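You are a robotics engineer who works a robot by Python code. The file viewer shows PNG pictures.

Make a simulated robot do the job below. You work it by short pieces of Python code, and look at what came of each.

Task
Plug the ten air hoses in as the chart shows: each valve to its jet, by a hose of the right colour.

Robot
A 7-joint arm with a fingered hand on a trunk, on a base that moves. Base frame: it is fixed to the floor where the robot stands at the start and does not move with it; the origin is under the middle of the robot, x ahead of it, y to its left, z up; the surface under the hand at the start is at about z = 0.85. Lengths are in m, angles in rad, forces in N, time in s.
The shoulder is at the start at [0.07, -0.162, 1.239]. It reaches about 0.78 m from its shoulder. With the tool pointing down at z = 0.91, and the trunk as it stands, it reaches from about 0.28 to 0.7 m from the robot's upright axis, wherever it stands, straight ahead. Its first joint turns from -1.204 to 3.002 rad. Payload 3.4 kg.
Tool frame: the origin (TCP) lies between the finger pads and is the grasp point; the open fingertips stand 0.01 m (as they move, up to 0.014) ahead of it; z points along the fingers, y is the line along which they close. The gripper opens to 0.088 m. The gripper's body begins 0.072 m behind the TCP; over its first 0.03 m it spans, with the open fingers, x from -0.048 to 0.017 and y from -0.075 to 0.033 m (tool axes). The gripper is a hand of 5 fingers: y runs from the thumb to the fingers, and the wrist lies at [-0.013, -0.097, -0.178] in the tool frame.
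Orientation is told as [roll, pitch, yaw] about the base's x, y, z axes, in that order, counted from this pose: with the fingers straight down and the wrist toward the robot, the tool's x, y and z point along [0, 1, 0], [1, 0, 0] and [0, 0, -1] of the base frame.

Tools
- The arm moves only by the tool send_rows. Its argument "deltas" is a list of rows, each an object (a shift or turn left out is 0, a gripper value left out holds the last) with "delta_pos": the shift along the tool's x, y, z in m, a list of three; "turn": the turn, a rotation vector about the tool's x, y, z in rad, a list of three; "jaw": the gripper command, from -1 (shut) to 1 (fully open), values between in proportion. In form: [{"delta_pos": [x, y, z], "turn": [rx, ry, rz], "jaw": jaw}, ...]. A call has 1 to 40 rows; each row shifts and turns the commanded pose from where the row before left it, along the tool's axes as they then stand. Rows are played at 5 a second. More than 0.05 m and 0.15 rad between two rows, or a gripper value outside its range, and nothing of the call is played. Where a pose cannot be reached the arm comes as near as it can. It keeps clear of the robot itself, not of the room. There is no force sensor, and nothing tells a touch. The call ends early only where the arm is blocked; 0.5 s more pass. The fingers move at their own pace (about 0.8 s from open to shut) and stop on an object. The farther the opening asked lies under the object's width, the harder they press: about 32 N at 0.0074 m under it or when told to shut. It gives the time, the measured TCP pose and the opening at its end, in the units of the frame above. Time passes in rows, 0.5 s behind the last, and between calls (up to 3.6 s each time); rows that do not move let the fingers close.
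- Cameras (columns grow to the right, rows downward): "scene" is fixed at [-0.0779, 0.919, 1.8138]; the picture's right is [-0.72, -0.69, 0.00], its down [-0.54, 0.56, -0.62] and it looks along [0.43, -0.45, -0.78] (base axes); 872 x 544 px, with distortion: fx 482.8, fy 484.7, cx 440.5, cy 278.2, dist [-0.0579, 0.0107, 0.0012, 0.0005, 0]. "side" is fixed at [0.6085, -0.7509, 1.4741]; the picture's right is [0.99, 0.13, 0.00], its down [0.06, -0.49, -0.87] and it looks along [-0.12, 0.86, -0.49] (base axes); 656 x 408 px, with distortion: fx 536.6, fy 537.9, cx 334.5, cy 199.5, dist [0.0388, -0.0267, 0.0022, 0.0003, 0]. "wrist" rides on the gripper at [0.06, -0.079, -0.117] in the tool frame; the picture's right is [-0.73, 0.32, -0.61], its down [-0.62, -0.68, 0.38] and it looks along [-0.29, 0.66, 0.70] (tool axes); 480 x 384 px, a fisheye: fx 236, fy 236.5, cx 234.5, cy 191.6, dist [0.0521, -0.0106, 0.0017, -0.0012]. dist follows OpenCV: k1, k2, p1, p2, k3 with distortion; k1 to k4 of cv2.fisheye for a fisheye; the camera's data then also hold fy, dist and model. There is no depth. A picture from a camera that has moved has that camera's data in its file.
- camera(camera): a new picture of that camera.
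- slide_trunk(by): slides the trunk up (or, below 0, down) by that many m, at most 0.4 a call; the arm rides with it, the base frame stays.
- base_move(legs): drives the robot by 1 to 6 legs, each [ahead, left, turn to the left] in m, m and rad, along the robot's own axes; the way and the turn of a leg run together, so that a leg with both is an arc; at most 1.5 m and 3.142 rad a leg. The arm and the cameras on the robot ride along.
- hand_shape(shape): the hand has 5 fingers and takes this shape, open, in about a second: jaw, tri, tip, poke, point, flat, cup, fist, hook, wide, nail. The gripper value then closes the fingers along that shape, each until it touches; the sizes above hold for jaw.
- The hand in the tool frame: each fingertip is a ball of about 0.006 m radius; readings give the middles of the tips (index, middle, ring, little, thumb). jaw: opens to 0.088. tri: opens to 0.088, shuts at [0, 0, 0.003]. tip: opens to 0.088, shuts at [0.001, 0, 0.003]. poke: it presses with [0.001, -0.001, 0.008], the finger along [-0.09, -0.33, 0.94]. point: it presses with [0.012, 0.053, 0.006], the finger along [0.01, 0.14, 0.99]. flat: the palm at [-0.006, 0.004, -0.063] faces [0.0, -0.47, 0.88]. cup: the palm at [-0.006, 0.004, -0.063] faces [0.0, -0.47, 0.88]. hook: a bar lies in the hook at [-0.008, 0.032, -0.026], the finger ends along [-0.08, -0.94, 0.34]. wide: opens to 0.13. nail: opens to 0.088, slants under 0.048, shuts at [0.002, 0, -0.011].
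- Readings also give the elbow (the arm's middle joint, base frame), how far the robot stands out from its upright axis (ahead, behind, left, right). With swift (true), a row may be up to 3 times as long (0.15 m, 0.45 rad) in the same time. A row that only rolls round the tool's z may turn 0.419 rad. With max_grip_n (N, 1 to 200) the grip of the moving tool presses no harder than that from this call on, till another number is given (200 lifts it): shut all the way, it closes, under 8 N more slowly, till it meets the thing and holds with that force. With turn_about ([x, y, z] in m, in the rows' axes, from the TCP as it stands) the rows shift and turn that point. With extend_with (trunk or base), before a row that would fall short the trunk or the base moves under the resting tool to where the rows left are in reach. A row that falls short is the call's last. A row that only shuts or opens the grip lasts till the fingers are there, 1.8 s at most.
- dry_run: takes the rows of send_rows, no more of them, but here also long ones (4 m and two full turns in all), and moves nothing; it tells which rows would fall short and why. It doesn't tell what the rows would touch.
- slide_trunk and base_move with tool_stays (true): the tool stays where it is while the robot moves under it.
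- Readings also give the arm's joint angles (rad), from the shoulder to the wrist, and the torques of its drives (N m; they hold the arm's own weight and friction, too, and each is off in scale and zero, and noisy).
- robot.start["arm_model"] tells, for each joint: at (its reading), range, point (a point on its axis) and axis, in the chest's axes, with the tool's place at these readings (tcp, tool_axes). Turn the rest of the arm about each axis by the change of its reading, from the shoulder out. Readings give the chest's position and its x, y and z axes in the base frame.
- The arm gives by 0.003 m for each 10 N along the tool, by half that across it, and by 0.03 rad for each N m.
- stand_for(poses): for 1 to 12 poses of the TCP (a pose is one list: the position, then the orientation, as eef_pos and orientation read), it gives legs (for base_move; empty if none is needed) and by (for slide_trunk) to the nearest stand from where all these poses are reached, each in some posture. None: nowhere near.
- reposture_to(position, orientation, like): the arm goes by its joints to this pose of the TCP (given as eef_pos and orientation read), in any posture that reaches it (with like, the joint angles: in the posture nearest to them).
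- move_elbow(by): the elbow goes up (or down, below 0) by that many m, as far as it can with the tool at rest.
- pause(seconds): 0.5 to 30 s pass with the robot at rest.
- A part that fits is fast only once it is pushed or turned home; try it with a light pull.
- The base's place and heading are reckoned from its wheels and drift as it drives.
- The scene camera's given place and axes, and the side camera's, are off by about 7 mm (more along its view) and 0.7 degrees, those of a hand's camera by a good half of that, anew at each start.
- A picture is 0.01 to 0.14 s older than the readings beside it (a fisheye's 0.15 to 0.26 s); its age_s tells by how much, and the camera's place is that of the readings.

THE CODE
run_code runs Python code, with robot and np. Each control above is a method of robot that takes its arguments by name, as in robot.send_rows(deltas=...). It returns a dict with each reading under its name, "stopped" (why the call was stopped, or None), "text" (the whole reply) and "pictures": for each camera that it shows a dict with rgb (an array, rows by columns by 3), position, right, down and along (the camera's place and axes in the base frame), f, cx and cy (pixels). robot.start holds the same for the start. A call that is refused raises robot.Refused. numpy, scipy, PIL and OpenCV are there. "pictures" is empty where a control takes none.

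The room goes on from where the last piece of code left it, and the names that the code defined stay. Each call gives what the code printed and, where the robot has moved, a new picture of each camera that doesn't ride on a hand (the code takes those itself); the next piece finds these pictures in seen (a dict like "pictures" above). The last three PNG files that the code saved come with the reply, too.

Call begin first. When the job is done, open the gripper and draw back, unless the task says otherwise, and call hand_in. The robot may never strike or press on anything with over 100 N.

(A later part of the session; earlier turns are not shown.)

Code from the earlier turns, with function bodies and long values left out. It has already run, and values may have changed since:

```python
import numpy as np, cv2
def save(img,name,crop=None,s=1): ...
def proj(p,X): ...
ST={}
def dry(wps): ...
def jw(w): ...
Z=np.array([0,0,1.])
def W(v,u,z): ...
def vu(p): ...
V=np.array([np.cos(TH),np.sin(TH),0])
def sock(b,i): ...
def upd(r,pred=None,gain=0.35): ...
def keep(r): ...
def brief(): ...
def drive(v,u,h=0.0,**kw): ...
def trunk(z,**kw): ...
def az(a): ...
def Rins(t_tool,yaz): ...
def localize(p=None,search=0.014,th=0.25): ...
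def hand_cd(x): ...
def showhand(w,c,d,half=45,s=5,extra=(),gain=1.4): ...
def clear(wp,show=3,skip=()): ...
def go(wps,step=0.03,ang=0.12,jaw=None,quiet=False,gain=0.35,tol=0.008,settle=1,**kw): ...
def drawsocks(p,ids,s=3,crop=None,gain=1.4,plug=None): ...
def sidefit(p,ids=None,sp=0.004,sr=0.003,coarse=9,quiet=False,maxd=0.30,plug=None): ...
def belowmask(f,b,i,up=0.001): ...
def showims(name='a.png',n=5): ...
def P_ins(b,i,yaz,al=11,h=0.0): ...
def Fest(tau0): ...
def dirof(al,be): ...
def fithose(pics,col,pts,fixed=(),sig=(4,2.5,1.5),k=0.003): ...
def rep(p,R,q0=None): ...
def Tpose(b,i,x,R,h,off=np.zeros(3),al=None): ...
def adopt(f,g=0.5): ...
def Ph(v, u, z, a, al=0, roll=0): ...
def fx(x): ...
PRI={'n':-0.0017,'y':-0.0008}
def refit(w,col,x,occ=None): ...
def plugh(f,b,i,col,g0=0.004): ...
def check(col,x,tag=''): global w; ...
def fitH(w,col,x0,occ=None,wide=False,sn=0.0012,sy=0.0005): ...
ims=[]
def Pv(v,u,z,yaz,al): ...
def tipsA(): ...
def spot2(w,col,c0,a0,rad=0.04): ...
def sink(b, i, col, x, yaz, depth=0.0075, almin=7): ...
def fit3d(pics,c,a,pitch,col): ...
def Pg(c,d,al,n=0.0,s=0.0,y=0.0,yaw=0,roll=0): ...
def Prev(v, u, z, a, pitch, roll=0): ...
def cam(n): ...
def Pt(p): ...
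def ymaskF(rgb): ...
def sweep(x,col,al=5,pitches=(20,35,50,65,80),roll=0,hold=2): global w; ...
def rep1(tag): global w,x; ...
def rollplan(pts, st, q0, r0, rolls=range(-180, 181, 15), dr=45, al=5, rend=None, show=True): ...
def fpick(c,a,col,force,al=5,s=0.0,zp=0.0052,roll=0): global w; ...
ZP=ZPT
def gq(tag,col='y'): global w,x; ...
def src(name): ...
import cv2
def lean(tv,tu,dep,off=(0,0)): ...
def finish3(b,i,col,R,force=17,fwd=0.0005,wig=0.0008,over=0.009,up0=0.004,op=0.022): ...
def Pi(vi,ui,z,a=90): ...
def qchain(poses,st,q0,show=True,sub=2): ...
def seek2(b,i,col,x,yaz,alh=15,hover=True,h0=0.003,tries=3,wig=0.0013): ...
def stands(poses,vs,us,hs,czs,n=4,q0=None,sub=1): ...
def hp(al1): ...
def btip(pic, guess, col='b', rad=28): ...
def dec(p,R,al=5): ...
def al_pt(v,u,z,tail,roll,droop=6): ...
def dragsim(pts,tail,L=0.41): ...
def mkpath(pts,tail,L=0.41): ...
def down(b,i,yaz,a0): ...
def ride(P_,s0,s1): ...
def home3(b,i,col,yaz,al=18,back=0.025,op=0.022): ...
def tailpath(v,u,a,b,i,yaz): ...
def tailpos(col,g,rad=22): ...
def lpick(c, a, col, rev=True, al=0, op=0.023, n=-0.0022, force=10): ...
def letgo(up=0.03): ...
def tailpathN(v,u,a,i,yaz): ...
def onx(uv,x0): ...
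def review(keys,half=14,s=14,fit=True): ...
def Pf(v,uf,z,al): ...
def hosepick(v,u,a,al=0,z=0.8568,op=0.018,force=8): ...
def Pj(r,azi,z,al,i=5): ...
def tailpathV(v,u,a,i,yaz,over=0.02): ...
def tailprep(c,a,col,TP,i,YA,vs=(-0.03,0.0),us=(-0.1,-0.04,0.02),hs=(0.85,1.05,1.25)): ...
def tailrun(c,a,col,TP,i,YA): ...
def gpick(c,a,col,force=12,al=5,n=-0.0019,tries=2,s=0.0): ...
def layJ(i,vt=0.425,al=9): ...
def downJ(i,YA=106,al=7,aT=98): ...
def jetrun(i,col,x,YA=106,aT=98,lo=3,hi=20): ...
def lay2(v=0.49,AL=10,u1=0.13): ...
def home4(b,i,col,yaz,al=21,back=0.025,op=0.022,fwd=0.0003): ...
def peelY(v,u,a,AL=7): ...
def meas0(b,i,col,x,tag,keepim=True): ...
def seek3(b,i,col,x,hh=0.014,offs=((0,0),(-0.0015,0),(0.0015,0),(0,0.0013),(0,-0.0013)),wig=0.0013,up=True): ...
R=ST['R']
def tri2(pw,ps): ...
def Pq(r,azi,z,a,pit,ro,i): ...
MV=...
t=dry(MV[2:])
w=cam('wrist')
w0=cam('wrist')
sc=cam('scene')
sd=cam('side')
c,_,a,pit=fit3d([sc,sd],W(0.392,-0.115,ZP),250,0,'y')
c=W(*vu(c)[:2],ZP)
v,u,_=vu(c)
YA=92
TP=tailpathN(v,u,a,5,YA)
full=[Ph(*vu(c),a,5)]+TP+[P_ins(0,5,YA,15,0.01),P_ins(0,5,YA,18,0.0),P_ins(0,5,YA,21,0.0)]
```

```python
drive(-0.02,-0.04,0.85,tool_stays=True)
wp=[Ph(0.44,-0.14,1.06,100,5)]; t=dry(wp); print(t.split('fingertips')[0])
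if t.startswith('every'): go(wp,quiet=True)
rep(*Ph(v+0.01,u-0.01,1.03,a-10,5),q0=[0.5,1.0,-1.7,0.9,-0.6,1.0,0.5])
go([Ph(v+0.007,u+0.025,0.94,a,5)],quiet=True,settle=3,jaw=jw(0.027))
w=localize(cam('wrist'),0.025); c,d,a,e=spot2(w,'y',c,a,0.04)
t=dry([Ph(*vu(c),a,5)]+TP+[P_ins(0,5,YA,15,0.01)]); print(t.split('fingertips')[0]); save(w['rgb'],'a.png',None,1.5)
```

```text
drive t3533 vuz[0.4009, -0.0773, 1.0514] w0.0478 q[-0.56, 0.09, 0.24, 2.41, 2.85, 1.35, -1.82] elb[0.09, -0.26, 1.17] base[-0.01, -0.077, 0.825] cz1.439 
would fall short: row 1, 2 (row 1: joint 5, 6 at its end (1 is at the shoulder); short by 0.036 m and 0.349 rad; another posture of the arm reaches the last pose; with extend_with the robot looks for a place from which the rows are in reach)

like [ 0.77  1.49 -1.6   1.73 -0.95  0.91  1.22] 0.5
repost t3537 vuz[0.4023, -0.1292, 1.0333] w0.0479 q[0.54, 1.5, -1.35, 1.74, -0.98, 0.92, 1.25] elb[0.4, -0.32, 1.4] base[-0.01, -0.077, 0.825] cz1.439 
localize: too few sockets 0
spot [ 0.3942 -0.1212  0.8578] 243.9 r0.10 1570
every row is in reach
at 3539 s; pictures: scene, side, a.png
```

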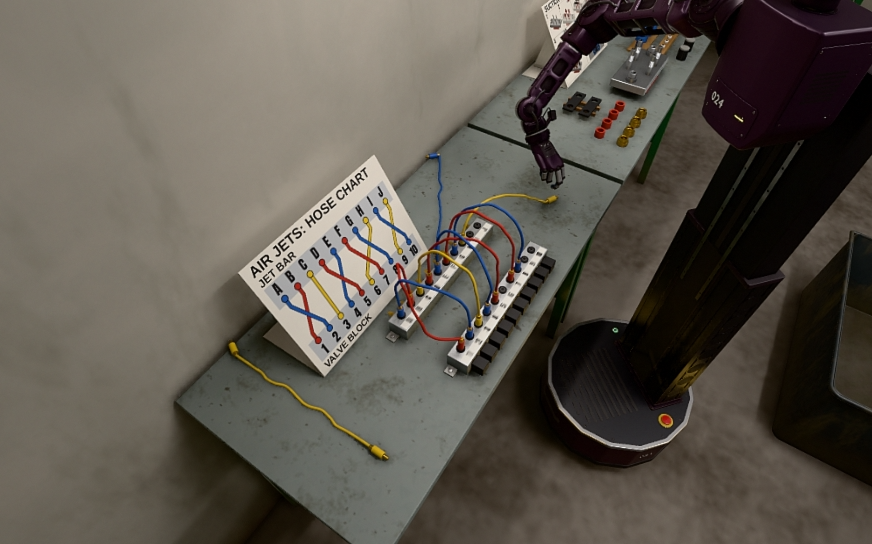

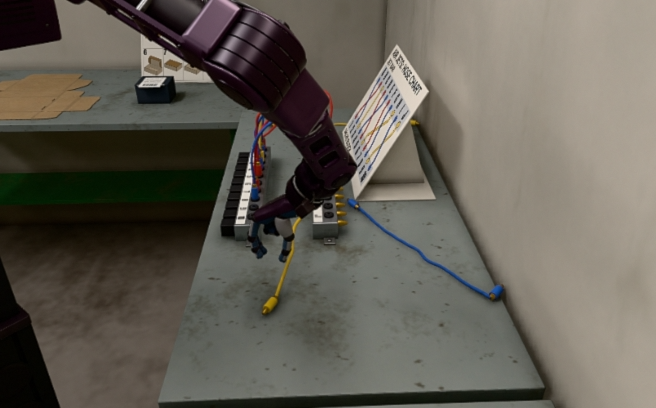

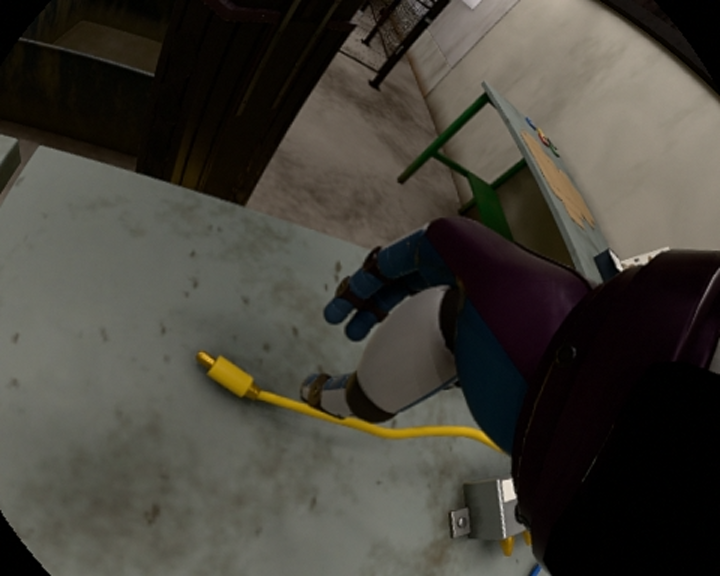

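```python
ims.clear(); v,u,_=vu(c); TP=tailpathN(v,u,a,5,YA)
try:
    x=gpick(c,a,'y')
    go(TP[:2],step=0.02,ang=0.09,quiet=True,settle=2); x=check('y',x,'p2'); assert ST['he']<0.27
    go(TP[2:4],step=0.02,ang=0.09,quiet=True,settle=2); x=check('y',x,'p4'); assert ST['he']<0.27 and x[3]>np.radians(-6)
    w=localize(cam('wrist'),0.025)
    go(TP[4:],step=0.012,ang=0.09,quiet=True,settle=2); x=check('y',x,'over'); assert ST['he']<0.27 and x[3]>np.radians(-8)
    ok,x=seek2(0,5,'y',x,YA,alh=16); print(ok)
    if ok: d,x=sink(0,5,'y',x,YA,almin=13); print(d)
finally: showims('b.png')
```

```text
plug [ 0.3933 -0.1222  0.8578] 243.7 res 0.087 moved [-0.9 -1.   0. ]
   down [-0.5 -1.5 -0.4] [ 4.8 -1.1] r0.08
   down [ 0.1 -1.3  0.5] [ 4.7 -1.1] r0.09
   down [ 0.3 -0.4  0.7] [ 4.7 -1.3] r0.08
   down [ 0.5 -1.4 -0.3] [ 4.7 -1. ] r0.09
   shut [ 1.  -1.7 -0.6] [ 4.7 -5.6] r0.08 tips y -1.3 0.0113
   lifted [ 0.5 -1.5 -0.5] [ 6.9 -4. ] r0.09 ty -1.2 w 0.0097
   depth [0.3 1.  0.1] [[7.0, 9.2, 3.2], [-8.2, 10.6, 2.1], [0.2, -12.2, 2.2]]
spot [ 0.3918 -0.122   0.8578] 254.5 r0.09 1489
   down [ 0.3 -1.3 -1.2] [ 5.  -1.4] r0.09
   down [ 0.4 -1.5 -1. ] [ 4.9 -1.3] r0.08
   down [-0.1 -1.2 -0.6] [ 4.9 -1.3] r0.09
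   down [ 0.5 -0.6  0.1] [ 4.7 -1.5] r0.09
   shut [-0.1 -2.4 -0.6] [ 4.8 -4.1] r0.09 tips y -0.6 0.0102
   lifted [-0.4 -2.2 -0.4] [ 4.4 -3.1] r0.08 ty -0.8 w 0.0097
   depth [1.3 1.7 0. ] [[7.2, 9.9, 3.3], [-8.6, 11.7, 2.4], [0.7, -12.4, 1.5]]
   p2 [-0.4 -2.1 -0.4] [ 4.8 -2. ] r0.14 ty -0.8 w 0.0088
   p4 [-0.5 -2.  -0.6] [ 7.4 -2.2] r0.16 ty -0.8 w 0.0088
localize n 2 good 2 shift [-0.9 -0.3 -0.3] yaw -0.0008 tilt [-0.  0.] res 0.04
   over [ 0.1 -2.  -0.4] [ 8.2 -2.2] r0.22 ty -0.5 w 0.0088
   hover [ 2.1 -2.1 -0.6] [-0.7 -1.8] r0.26 ray -3.0 side 2.5 z 10.8 tilt [-16.  -1.] 90 [0.5 0.6 0.2]
   servo [ 2.4 -2.1 -0.5] [-3.9 -2.7] r0.27 ray -1.1 side 0.4 z 3.7 tilt [-19.  -2.] 96 [ 0.5 -0.1 -0.4]
   tap [ 2.6 -2.1 -0.4] [-2.1 -2.7] r0.27 ray -0.2 side 0.8 z -2.1 tilt [-17.  -2.] 74 [-0.3  0.  -0.1]
      F [ 0.  0. -5.]
True
   sunk [ 1.5 -1.8 -0.5] [17.9 -2.5] r0.27 tip [ 4.2  1.6 -6.5] F [  2.   0. -13.] lag [-0.5  2.2  3.6]
-0.006539573361009299
at 3578 s; pictures: scene, side, b.png
```

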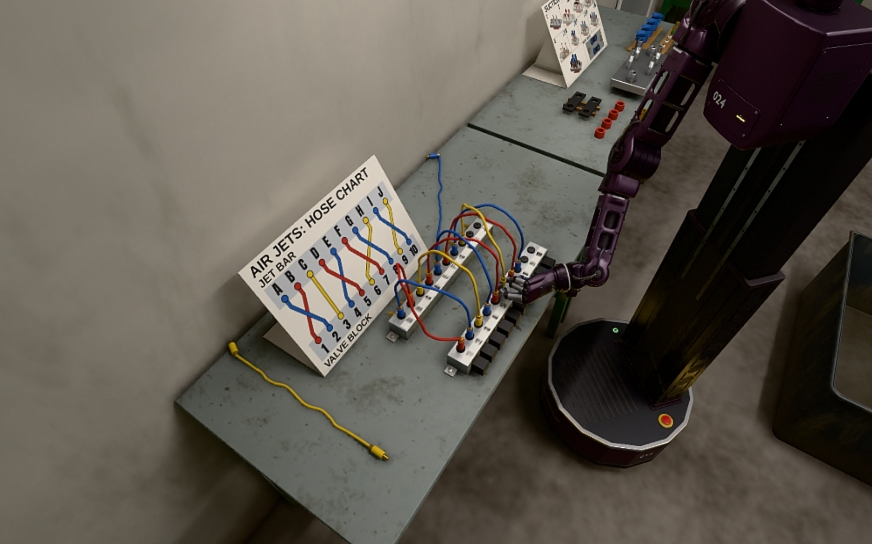

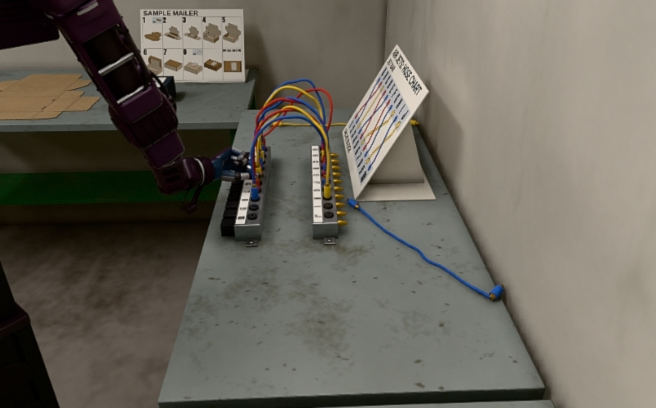

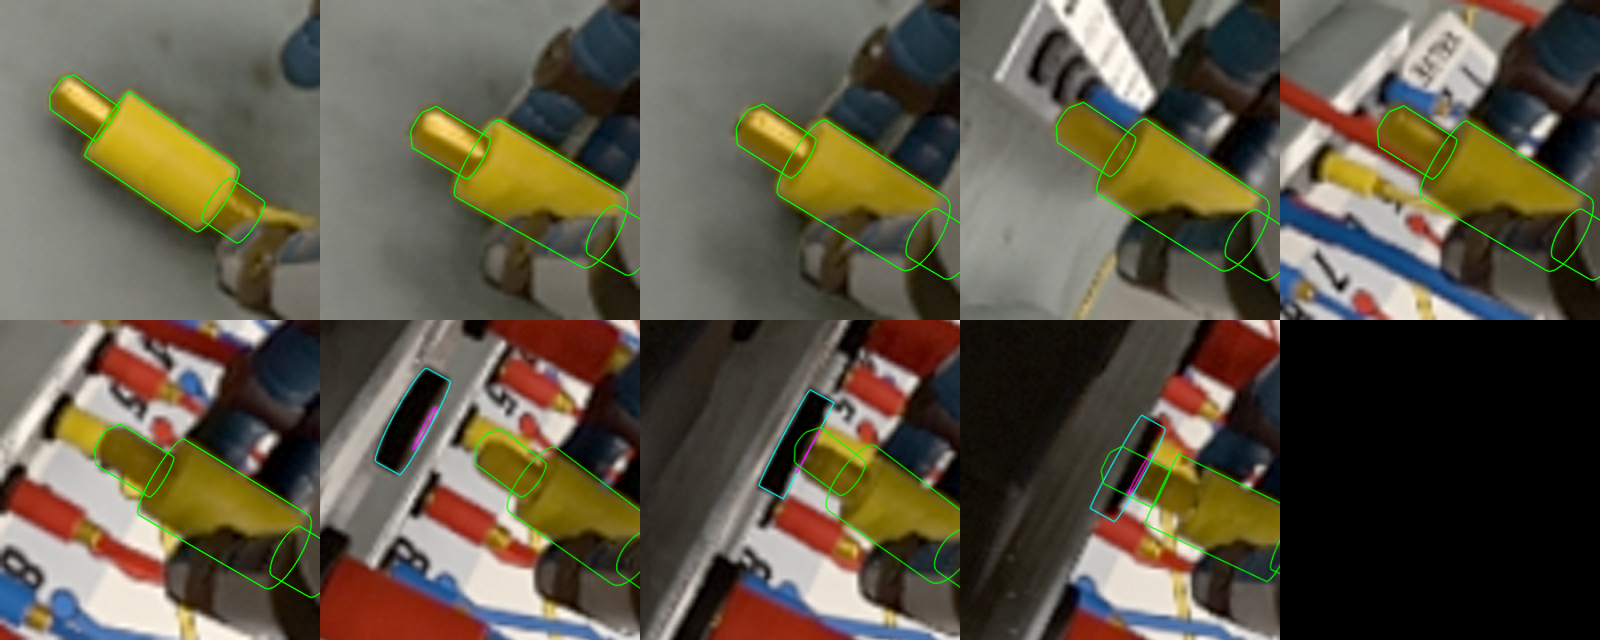

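```python
ims.clear(); w0=cam('wrist')
go([(ST['p']+0.005*Z,ST['R']),(ST['p']+0.02*Z,ST['R'])],step=0.005,quiet=True,gain=0,settle=3); w=cam('wrist'); print(tipsA()[[0,1,4]].tolist(),ST['r']['grip_width'])
save(np.hstack([cv2.resize(np.clip(k['rgb'][165:275,160:280]*1.5,0,255).astype(np.uint8),None,fx=6,fy=6,interpolation=cv2.INTER_CUBIC) for k in (w0,w)]),'a.png')
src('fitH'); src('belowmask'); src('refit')
```

```text
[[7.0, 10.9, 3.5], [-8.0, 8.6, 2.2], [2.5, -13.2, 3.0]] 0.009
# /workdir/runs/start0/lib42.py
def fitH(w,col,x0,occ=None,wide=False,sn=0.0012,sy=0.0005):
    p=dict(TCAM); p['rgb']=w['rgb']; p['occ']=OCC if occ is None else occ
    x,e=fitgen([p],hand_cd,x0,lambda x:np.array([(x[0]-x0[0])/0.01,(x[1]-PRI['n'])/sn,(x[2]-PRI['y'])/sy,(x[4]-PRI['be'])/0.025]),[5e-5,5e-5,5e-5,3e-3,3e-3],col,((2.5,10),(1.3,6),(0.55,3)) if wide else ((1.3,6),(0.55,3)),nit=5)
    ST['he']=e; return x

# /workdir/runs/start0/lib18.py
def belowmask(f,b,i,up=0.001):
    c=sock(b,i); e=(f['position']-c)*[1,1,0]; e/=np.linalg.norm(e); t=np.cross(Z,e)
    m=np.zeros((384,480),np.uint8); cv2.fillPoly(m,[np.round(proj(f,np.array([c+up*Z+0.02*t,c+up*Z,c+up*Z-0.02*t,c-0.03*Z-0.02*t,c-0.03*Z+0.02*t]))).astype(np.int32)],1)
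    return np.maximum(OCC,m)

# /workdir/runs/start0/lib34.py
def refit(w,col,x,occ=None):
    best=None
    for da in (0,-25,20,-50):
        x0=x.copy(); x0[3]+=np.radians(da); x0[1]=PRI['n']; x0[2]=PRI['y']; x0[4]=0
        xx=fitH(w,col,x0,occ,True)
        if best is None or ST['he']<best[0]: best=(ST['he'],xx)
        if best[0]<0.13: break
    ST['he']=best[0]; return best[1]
at 3580 s; pictures: scene, side, a.png
```

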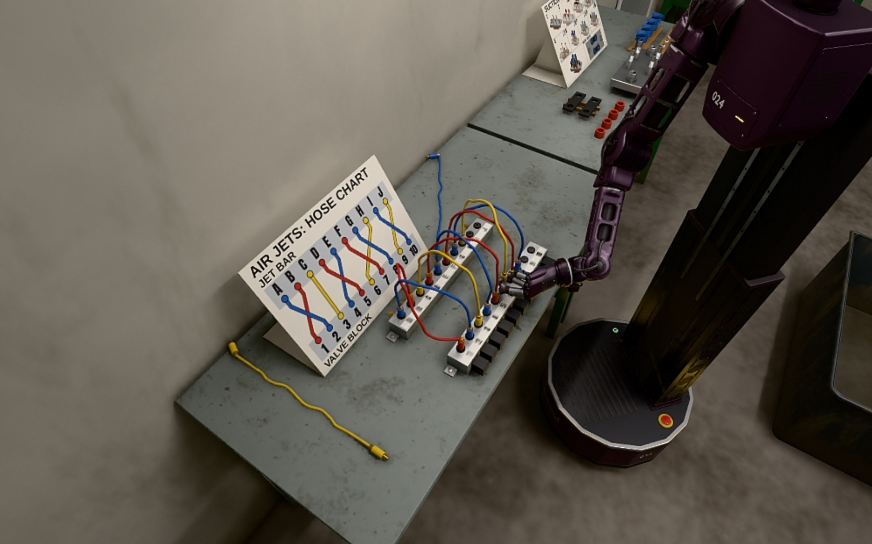

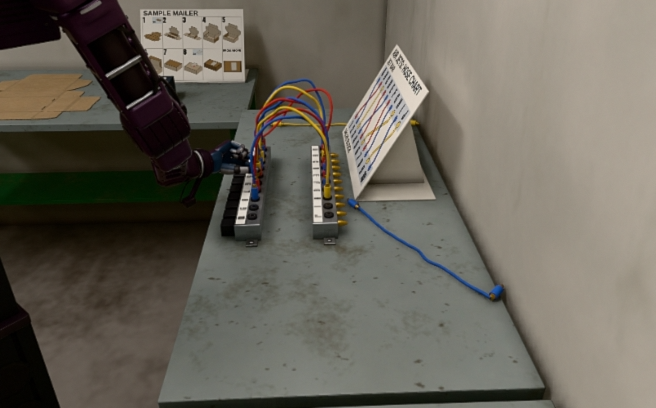

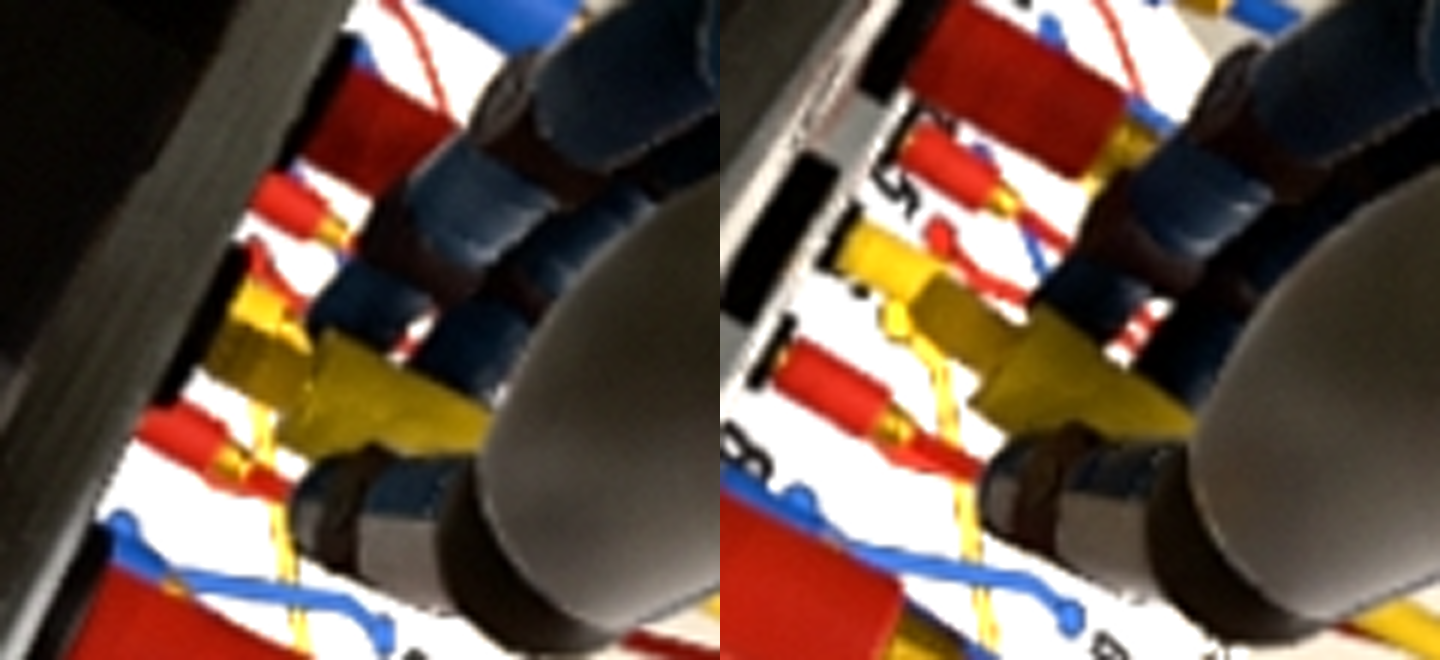

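```python
print(w['rgb'][222,200],w['rgb'][230,215],w['rgb'][208,186])
if 'fitH_raw' not in globals(): fitH_raw=fitH
DIM=[0]
def fitH(w,col,x0,occ=None,wide=False,**kw):
    if DIM[0]:
        im=w['rgb'].copy(); r=im.astype(int); m=((r[...,0]>DIM[0])&(r[...,0]-r[...,2]>50)).astype(np.uint8); im[m>0]=(190,190,190); w=dict(w); w['rgb']=im; ST['dim']=im
    return fitH_raw(w,col,x0,occ,wide,**kw)
DIM[0]=112; ims.clear()
x=refit(w,'y',np.array([-0.002,-0.002,-0.0005,np.radians(12),-0.04])); print(fx(x),ST['he']); ims.append(showhand(w,*hand_cd(x),40,4)); w2=dict(w); w2['rgb']=ST['dim']; ims.append(showhand(w2,*hand_cd(x),40,4))
x_=fitH(w0,'y',x,occ=belowmask(w0,0,5),wide=True); print(fx(x_),ST['he']); ch,dh=hand_cd(x_); f0=sidefit(w0,coarse=3,quiet=True,plug=(ch,dh),maxd=0.24); print(f0['fit'],(vu(f0['tp']+f0['tR']@(ch+0.025*dh)-sock(0,5))*1000).round(1)); ims.append(showhand(w0,*hand_cd(x_),40,4))
showims('b.png')
```

```text
[94 68  4] [70 53  0] [184 145  15]
[-1.2 -2.2 -0.3] [ 1.  -1.3] 0.21016443120270809
[-5.1 -1.6 -0.5] [13.2 -2.9] 0.1704405790838076
(46, 45, 0.00040724133304017744) [2.2 0.7 1. ]
at 3580 s; pictures: b.png
```

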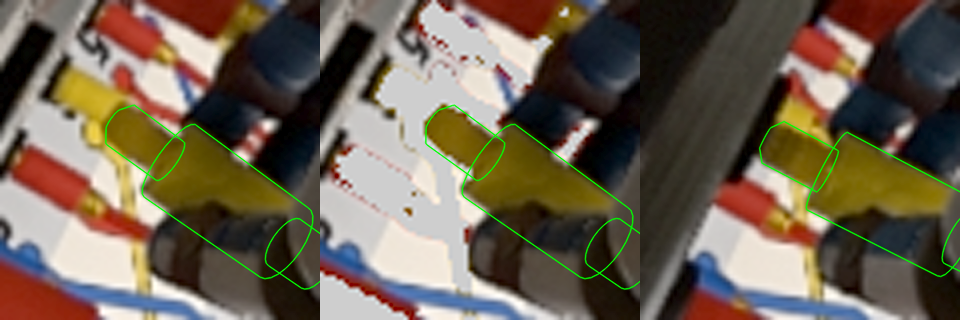

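```python
ims.clear(); R=ST['R']; p0=ST['p'].copy()
for dz,dv in ((0.015,0),(0.03,-0.002),(0.045,-0.004)):
    go([(p0+dz*Z+dv*V,R)],step=0.008,quiet=True,gain=0,settle=3); w=cam('wrist')
    for dm in (0,112):
        DIM[0]=dm; xx=fitH(w,'y',np.array([-0.002,-0.002,-0.0005,np.radians(8),-0.04]),wide=True); print(dz,dm,fx(xx),'r%.2f'%ST['he'])
    ims.append(showhand(w,*hand_cd(xx),40,4))
showims('b.png')
```

```text
0.015 0 [-1.8 -2.6 -0.4] [ 3.1 -2.3] r0.17
0.015 112 [-2.3 -2.3 -0.3] [ 5.6 -2.4] r0.15
0.03 0 [-1.7 -2.5 -0.4] [ 1.9 -2.4] r0.17
0.03 112 [-2.3 -2.3 -0.3] [ 5.2 -2.4] r0.15
0.045 0 [-2.7 -2.2 -0.5] [ 6.1 -2.6] r0.25
0.045 112 [-3.  -1.9 -0.4] [ 9.8 -2.6] r0.18
at 3583 s; pictures: scene, side, b.png
```

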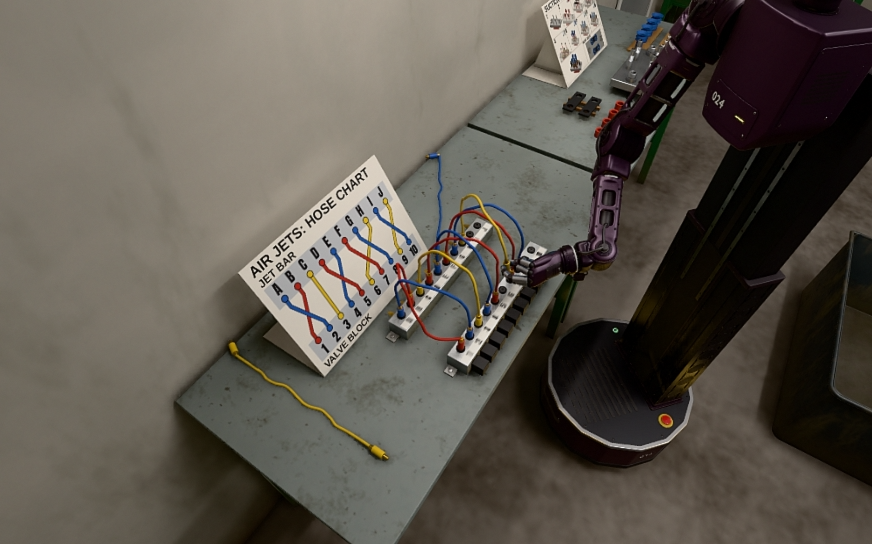

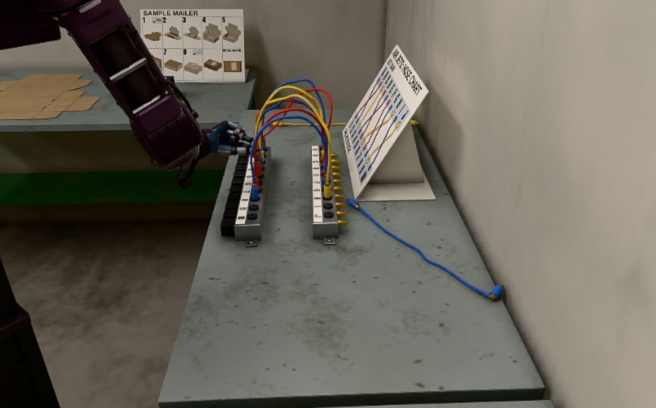

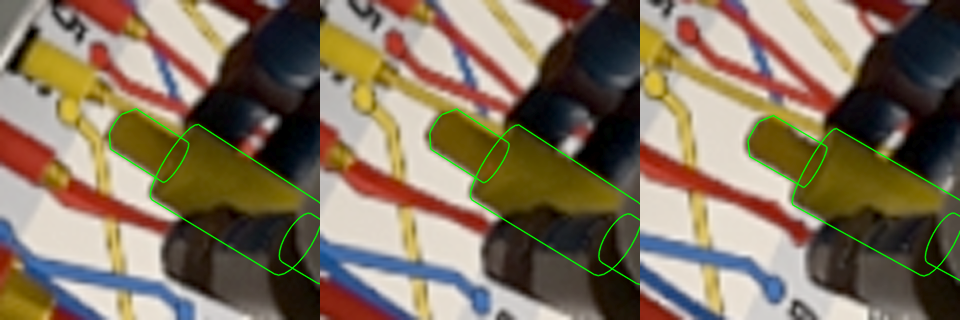

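```python
ims.clear(); DIM[0]=112; YA=90
x=np.array([-0.0024,-0.0022,-0.0003,np.radians(6.5),np.radians(-2.4)]); PRI['n']=-0.0022; PRI['y']=-0.0003; PRI['be']=x[4]
R=Rins(dirof(np.radians(12),0.7*x[4]),YA); ch,dh=hand_cd(x)
def etip(f): return f['tp']+f['tR']@(ch+0.023*dh)-sock(0,5)-0.002*Z
go([Tpose(0,5,x,R,0.03),Tpose(0,5,x,R,0.012)+(0.008,)],step=0.012,quiet=True,settle=3)
for k in range(3):
    w=cam('wrist'); f=sidefit(w,coarse=4,quiet=True,plug=(ch,dh),maxd=0.24); e=etip(f); print(f['fit'],(vu(e)*1000).round(1)); assert f['fit'][1]>30
    adopt(f,0.7); d=0.012*Z-e
    if np.linalg.norm(d[:2])<0.0008 and k>0: break
    go([(ST['p']+0.8*d,R)],step=0.006,quiet=True,gain=0,settle=3)
ims.append(drawsocks(f,[(0,5)],4,(145,178,235,268),plug=(f['tp']+f['tR']@ch,f['tR']@dh)))
e=etip(cam('wrist')); go([(ST['p']+0.003*Z-e*[0.7,0.7,1],R)],step=0.005,quiet=True,gain=0,settle=3); ST['tau0']=np.array(ST['r']['joint torques'])
w=cam('wrist'); e=etip(w); print('low',(vu(e)*1000).round(1)); ims.append(drawsocks(w,[(0,5)],4,(145,178,235,268),plug=(w['tp']+w['tR']@ch,w['tR']@dh)))
pd=ST['p']-e*[0.5,0.5,1]-0.003*Z
go([(pd,R)],step=0.002,quiet=True,gain=0,settle=3); w=cam('wrist'); print('tap',(vu(etip(w))*1000).round(1),Fest(ST['tau0']).round(1),tipsA()[[0,1,4]].tolist())
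xx=fitH(w,'y',x,occ=belowmask(w,0,5)); print(fx(xx),ST['he']); ims.append(drawsocks(w,[(0,5)],4,(145,178,235,268),plug=(w['tp']+w['tR']@ch,w['tR']@dh)))
showims('b.png'); save(cv2.resize(np.clip(w['rgb'][165:275,160:280]*1.5,0,255).astype(np.uint8),None,fx=6,fy=6,interpolation=cv2.INTER_CUBIC),'a.png')
```

```text
(100, 84, 0.00029899426816820045) [ 1.  -0.5 11.2]
(98, 86, 0.0002858487316882211) [-0.9  0.5 11.3]
(99, 86, 0.0002858638967581789) [-0.7  0.4 11.3]
low [-0.5 -0.2  3. ]
tap [ 0.4  0.5 -1. ] [ 0.6 -0.1 -1.6] [[7.2, 9.5, 4.2], [-7.1, 11.1, 3.0], [-0.8, -10.4, 2.8]]
[-1.9 -2.2 -0.2] [ 7.4 -2.1] 0.2691778307774038
at 3590 s; pictures: scene, side, b.png, a.png
```

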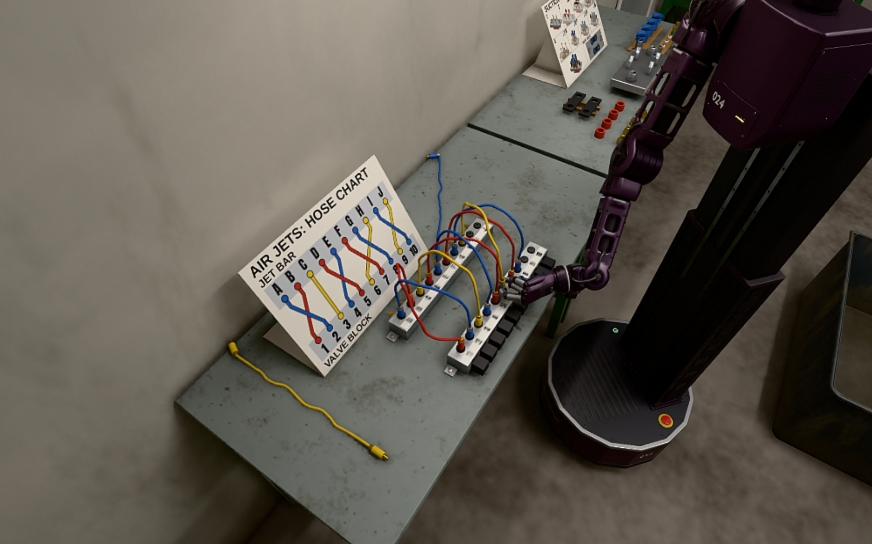

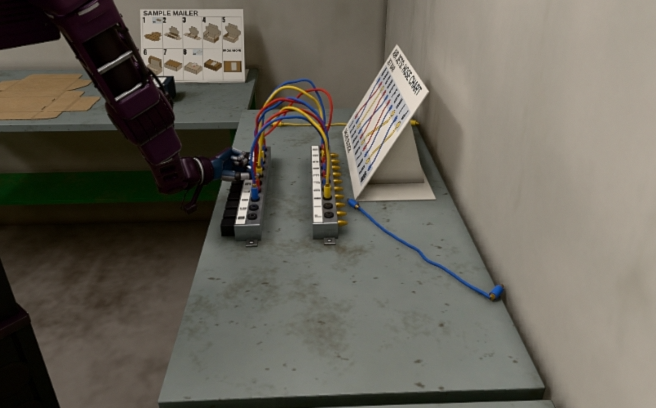

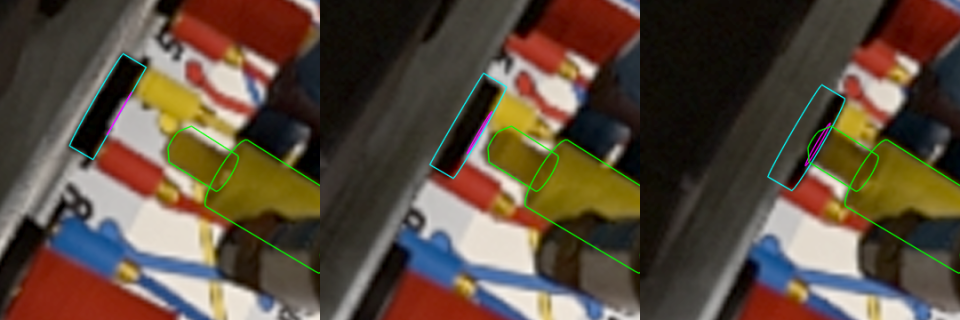

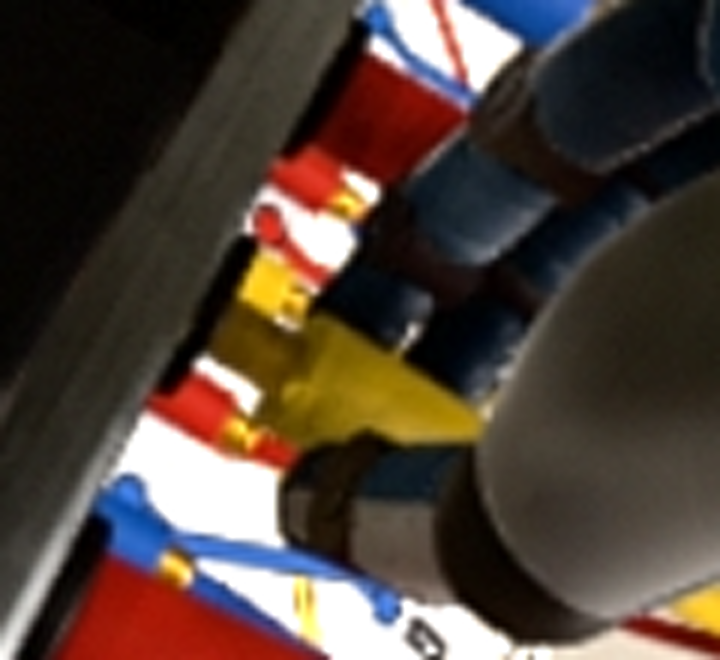

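```python
ims.clear(); pd=ST['p'].copy()
for k in range(3):
    pd=pd-0.0013*Z-(0.0006*V if k>0 else 0)
    go([(pd+0.0013*az(t),R) for t in np.arange(6)*(72 if k%2==0 else -72)+180]+[(pd,R)],step=0.005,quiet=True,gain=0,settle=3)
    w=cam('wrist'); F=Fest(ST['tau0']); xx=fitH(w,'y',x,occ=belowmask(w,0,5,0.003)); c_,d_=hand_cd(xx)
    print('hand',(vu(etip(w))*1000).round(1),'tip',(vu(w['tp']+w['tR']@(c_+0.025*d_)-sock(0,5))*1000).round(1),F.round(1),fx(xx),'r%.2f'%ST['he'],(vu(ST['mp']-ST['p'])*1000).round(1))
    ims.append(drawsocks(w,[(0,5)],4,(145,178,235,268),plug=(w['tp']+w['tR']@c_,w['tR']@d_)))
    if F[2]<-6: break
showims('b.png'); save(cv2.resize(np.clip(w['rgb'][165:275,160:280]*1.5,0,255).astype(np.uint8),None,fx=6,fy=6,interpolation=cv2.INTER_CUBIC),'a.png')
```

```text
hand [-1.3  0.1 -2.7] tip [-1.2  0.4 -2.5] [ 1.1 -0.8 -3.7] [-2.6 -2.3 -0.1] [ 7.4 -2. ] r0.42 [-0.8  0.5  2.8]
hand [-0.4 -0.1 -5.2] tip [-0.1  0.  -5.3] [ 2.5 -0.  -1.4] [-2.4 -2.1 -0.3] [ 7.6 -2.2] r0.20 [0.3 0.3 1.4]
hand [-0.3 -0.1 -4.9] tip [-0.3  0.  -5. ] [ 5.1  0.7 -1.4] [-2.3 -2.3 -0.2] [ 7.2 -2.1] r0.31 [1.1 0.2 2.6]
at 3597 s; pictures: scene, side, b.png, a.png
```

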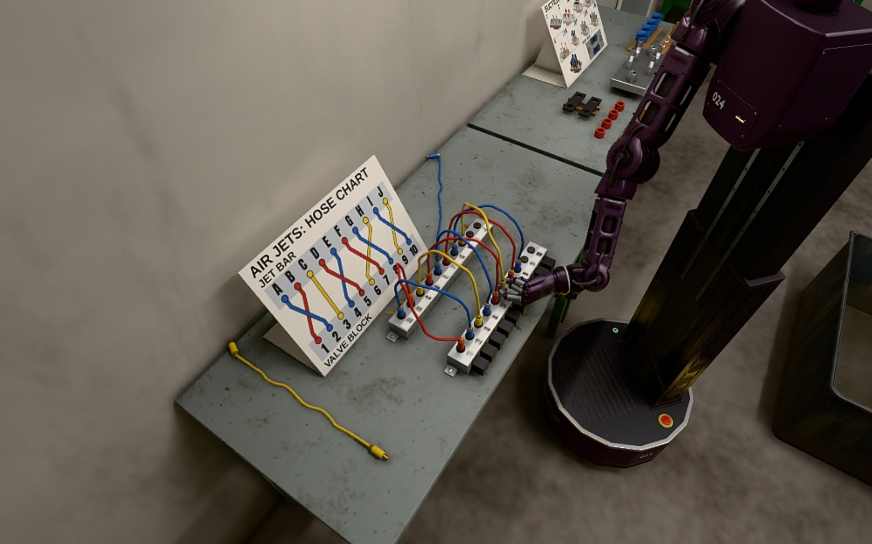

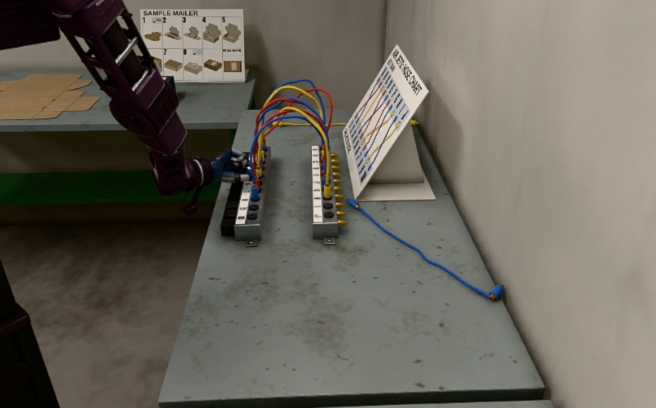

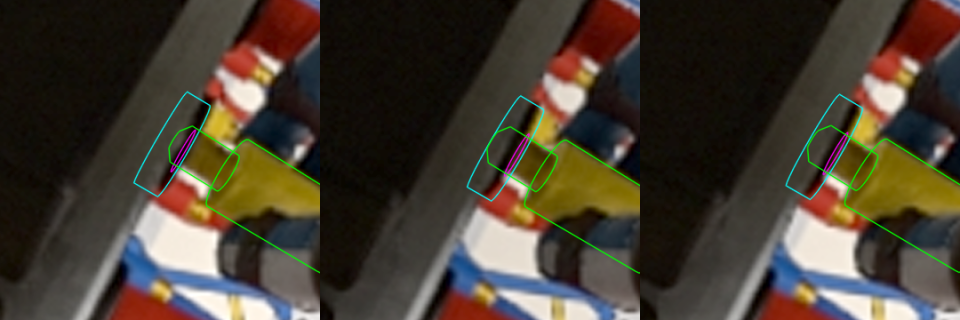

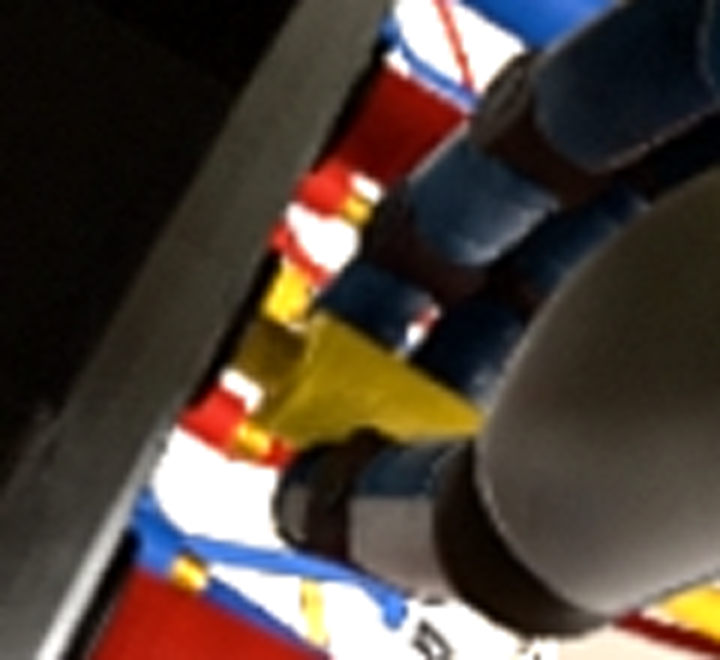

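```python
def dimmed(w):
    if not DIM[0]: return w
    im=w['rgb'].copy(); r=im.astype(int); m=(r[...,0]>DIM[0])&(r[...,0]-r[...,2]>50); im[m]=(190,190,190); w=dict(w); w['rgb']=im; return w
if 'plugh_raw' not in globals(): plugh_raw=plugh
def plugh(f,b,i,col,g0=0.004): return plugh_raw(dimmed(f),b,i,col,g0)
DIM[0]=135; ims.clear()
go([(ST['p']+0.0012*Z,ST['R'])],quiet=True,gain=0,settle=1)
try: print(home4(0,5,'y',91,al=20,back=0.035,op=0.0195))
finally: showims('b.png')
```

```text
open t3601.2 gap 6.5 r0.24 brass 160 rel [ 5.4 -0.2  3.3] F [ 0. -2.  1.] [[6.9, 16.0, 3.2], [-0.4, -16.8, 2.4]] 81
   push lag 3.3 t3606.6 gap 6.3 r0.43 brass 128 rel [-11.4  -2.3   4. ] F [ 7.  1. -7.] [[5.9, 3.8, 0.3], [-0.8, -7.2, 1.1]] 57
   look t3610.4 gap 5.8 r0.36 brass 167 rel [ 8.4  1.2 10. ] F [-1. -0.  0.] [[7.9, 14.7, 2.5], [-0.3, -16.5, 3.3]] 85
   open t3611.5 gap 5.4 r0.25 brass 164 rel [ 3.3 -1.3  3.6] F [-1. -0.  0.] [[7.9, 14.7, 2.5], [-0.3, -16.5, 3.3]] 75
   push lag 5.6 t3616.3 gap 3.2 r0.30 brass 191 rel [-3.5 -1.1  0.9] F [  1.   1. -15.] [[6.5, 8.1, 1.7], [-5.1, -11.4, 1.7]] 63
   more lag 4.3 t3618.5 gap -0.6 r0.33 brass 188 rel [-3.6 -2.1  3. ] F [  2.   1. -13.] [[7.1, 4.4, 2.8], [-1.2, -10.8, 2.0]] 54
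   pull lag 0.9 t3620.4 gap 0.3 r0.57 brass 139 rel [ 0.6 -2.3  6.9] F [6. 0. 2.] [[6.1, 5.6, 2.0], [5.9, -6.5, 2.5]] 74
   free t3624.7 gap -0.5 r0.73 brass 163 rel [ 8.1 -0.4 41.3] F [-2. -1.  0.] [[6.9, 14.5, 2.6], [-0.5, -16.9, 2.4]] 74
True
at 3625 s; pictures: scene, side, b.png
```

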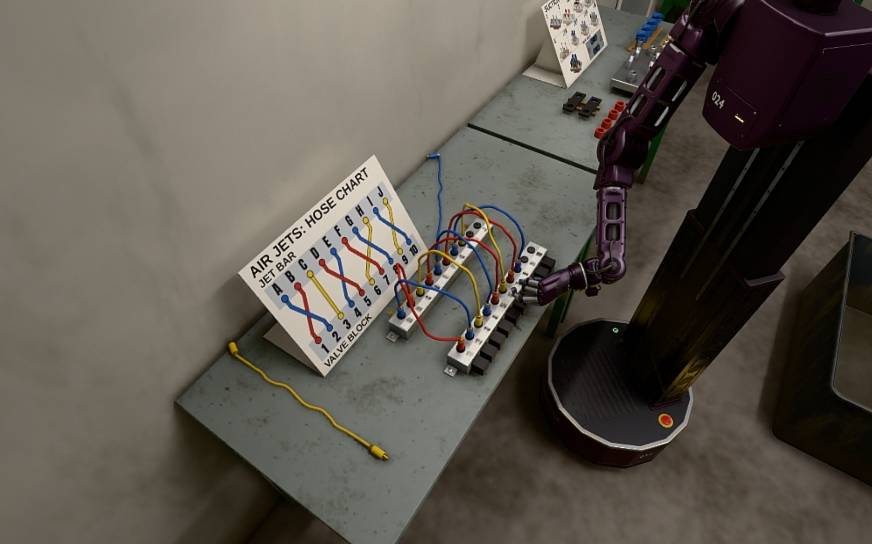

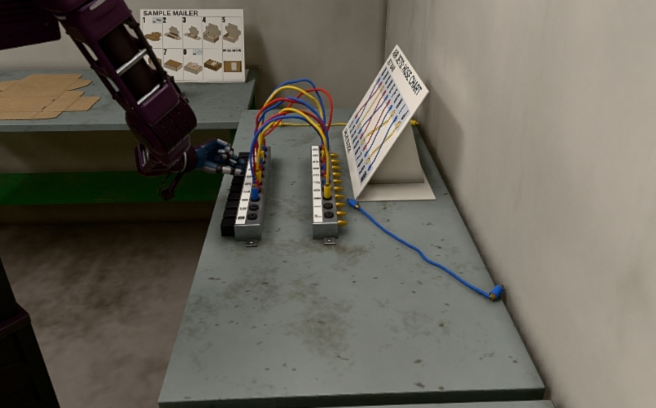

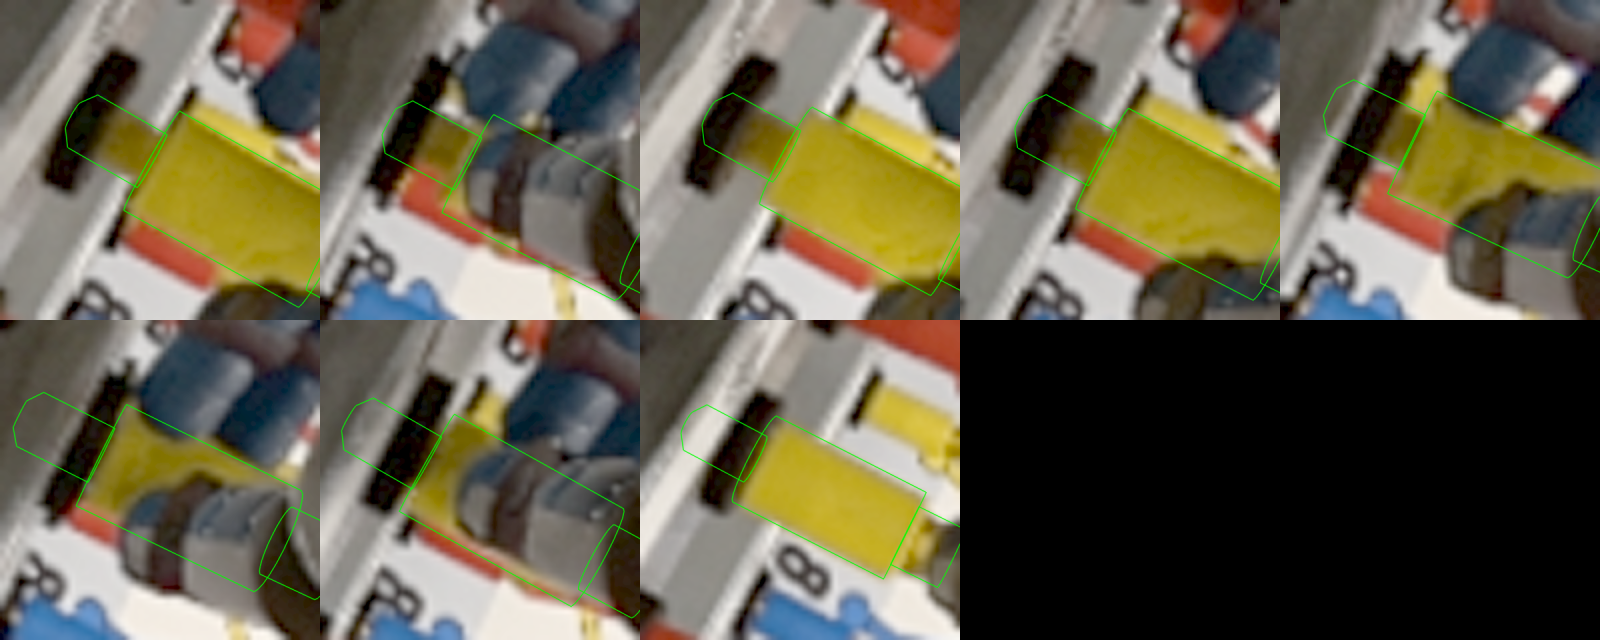

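```python
DIM[0]=0
wp=[Pv(0.285,0.255,0.96,95,22),Pv(0.27,0.17,1.0,100,25),Pv(0.33,0.04,1.06,105,35),Pv(0.46,0.03,1.04,110,40)]
clear([(ST['p'],ST['R'])]+wp,3); t=dry(wp); print(t.split('fingertips')[0]); assert t.startswith('every')
go(wp,step=0.02,quiet=True,settle=3)
w=localize(cam('wrist'),0.025); sc=cam('scene'); sd=cam('side')
HX,P=fithose([w,sd,sc],'b',[(0.585,0.20,0.854),(0.62,0.125,0.854),(0.665,0.05,0.854),(0.70,-0.02,0.854),(0.76,-0.09,0.854)],sig=(8,5,2.5,1.5))
print(vu(HX[::2]).round(3))
im=cv2.resize(w['rgb'],None,fx=2,fy=2,interpolation=cv2.INTER_CUBIC)
for uv in proj(w,HX): cv2.circle(im,tuple(np.round(uv*2+0.5).astype(int)),2,(255,0,0),-1)
save(im,'a.png')
```

```text
clear [('plug0_6', 36, 'thip', '0/30'), ('valve', 38, 'thip', '0/30'), ('plug0_4', 38, 'idip', '0/30')]
every row is in reach

localize n 3 good 3 shift [ 0.8 -0.4  0.3] yaw 0.0016 tilt [ 0.0001 -0.0001] res 0.02
[[ 0.585  0.19   0.856]
 [ 0.594  0.17   0.855]
 [ 0.604  0.15   0.854]
 [ 0.614  0.131  0.853]
 [ 0.624  0.113  0.853]
 [ 0.635  0.096  0.853]
 [ 0.647  0.081  0.853]
 [ 0.657  0.066  0.853]
 [ 0.667  0.052  0.853]
 [ 0.676  0.039  0.853]
 [ 0.683  0.026  0.853]
 [ 0.691  0.013  0.853]
 [ 0.7   -0.001  0.853]
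 [ 0.71  -0.017  0.853]
 [ 0.722 -0.035  0.853]
 [ 0.735 -0.053  0.853]
 [ 0.749 -0.071  0.853]]
at 3630 s; pictures: scene, side, a.png
```

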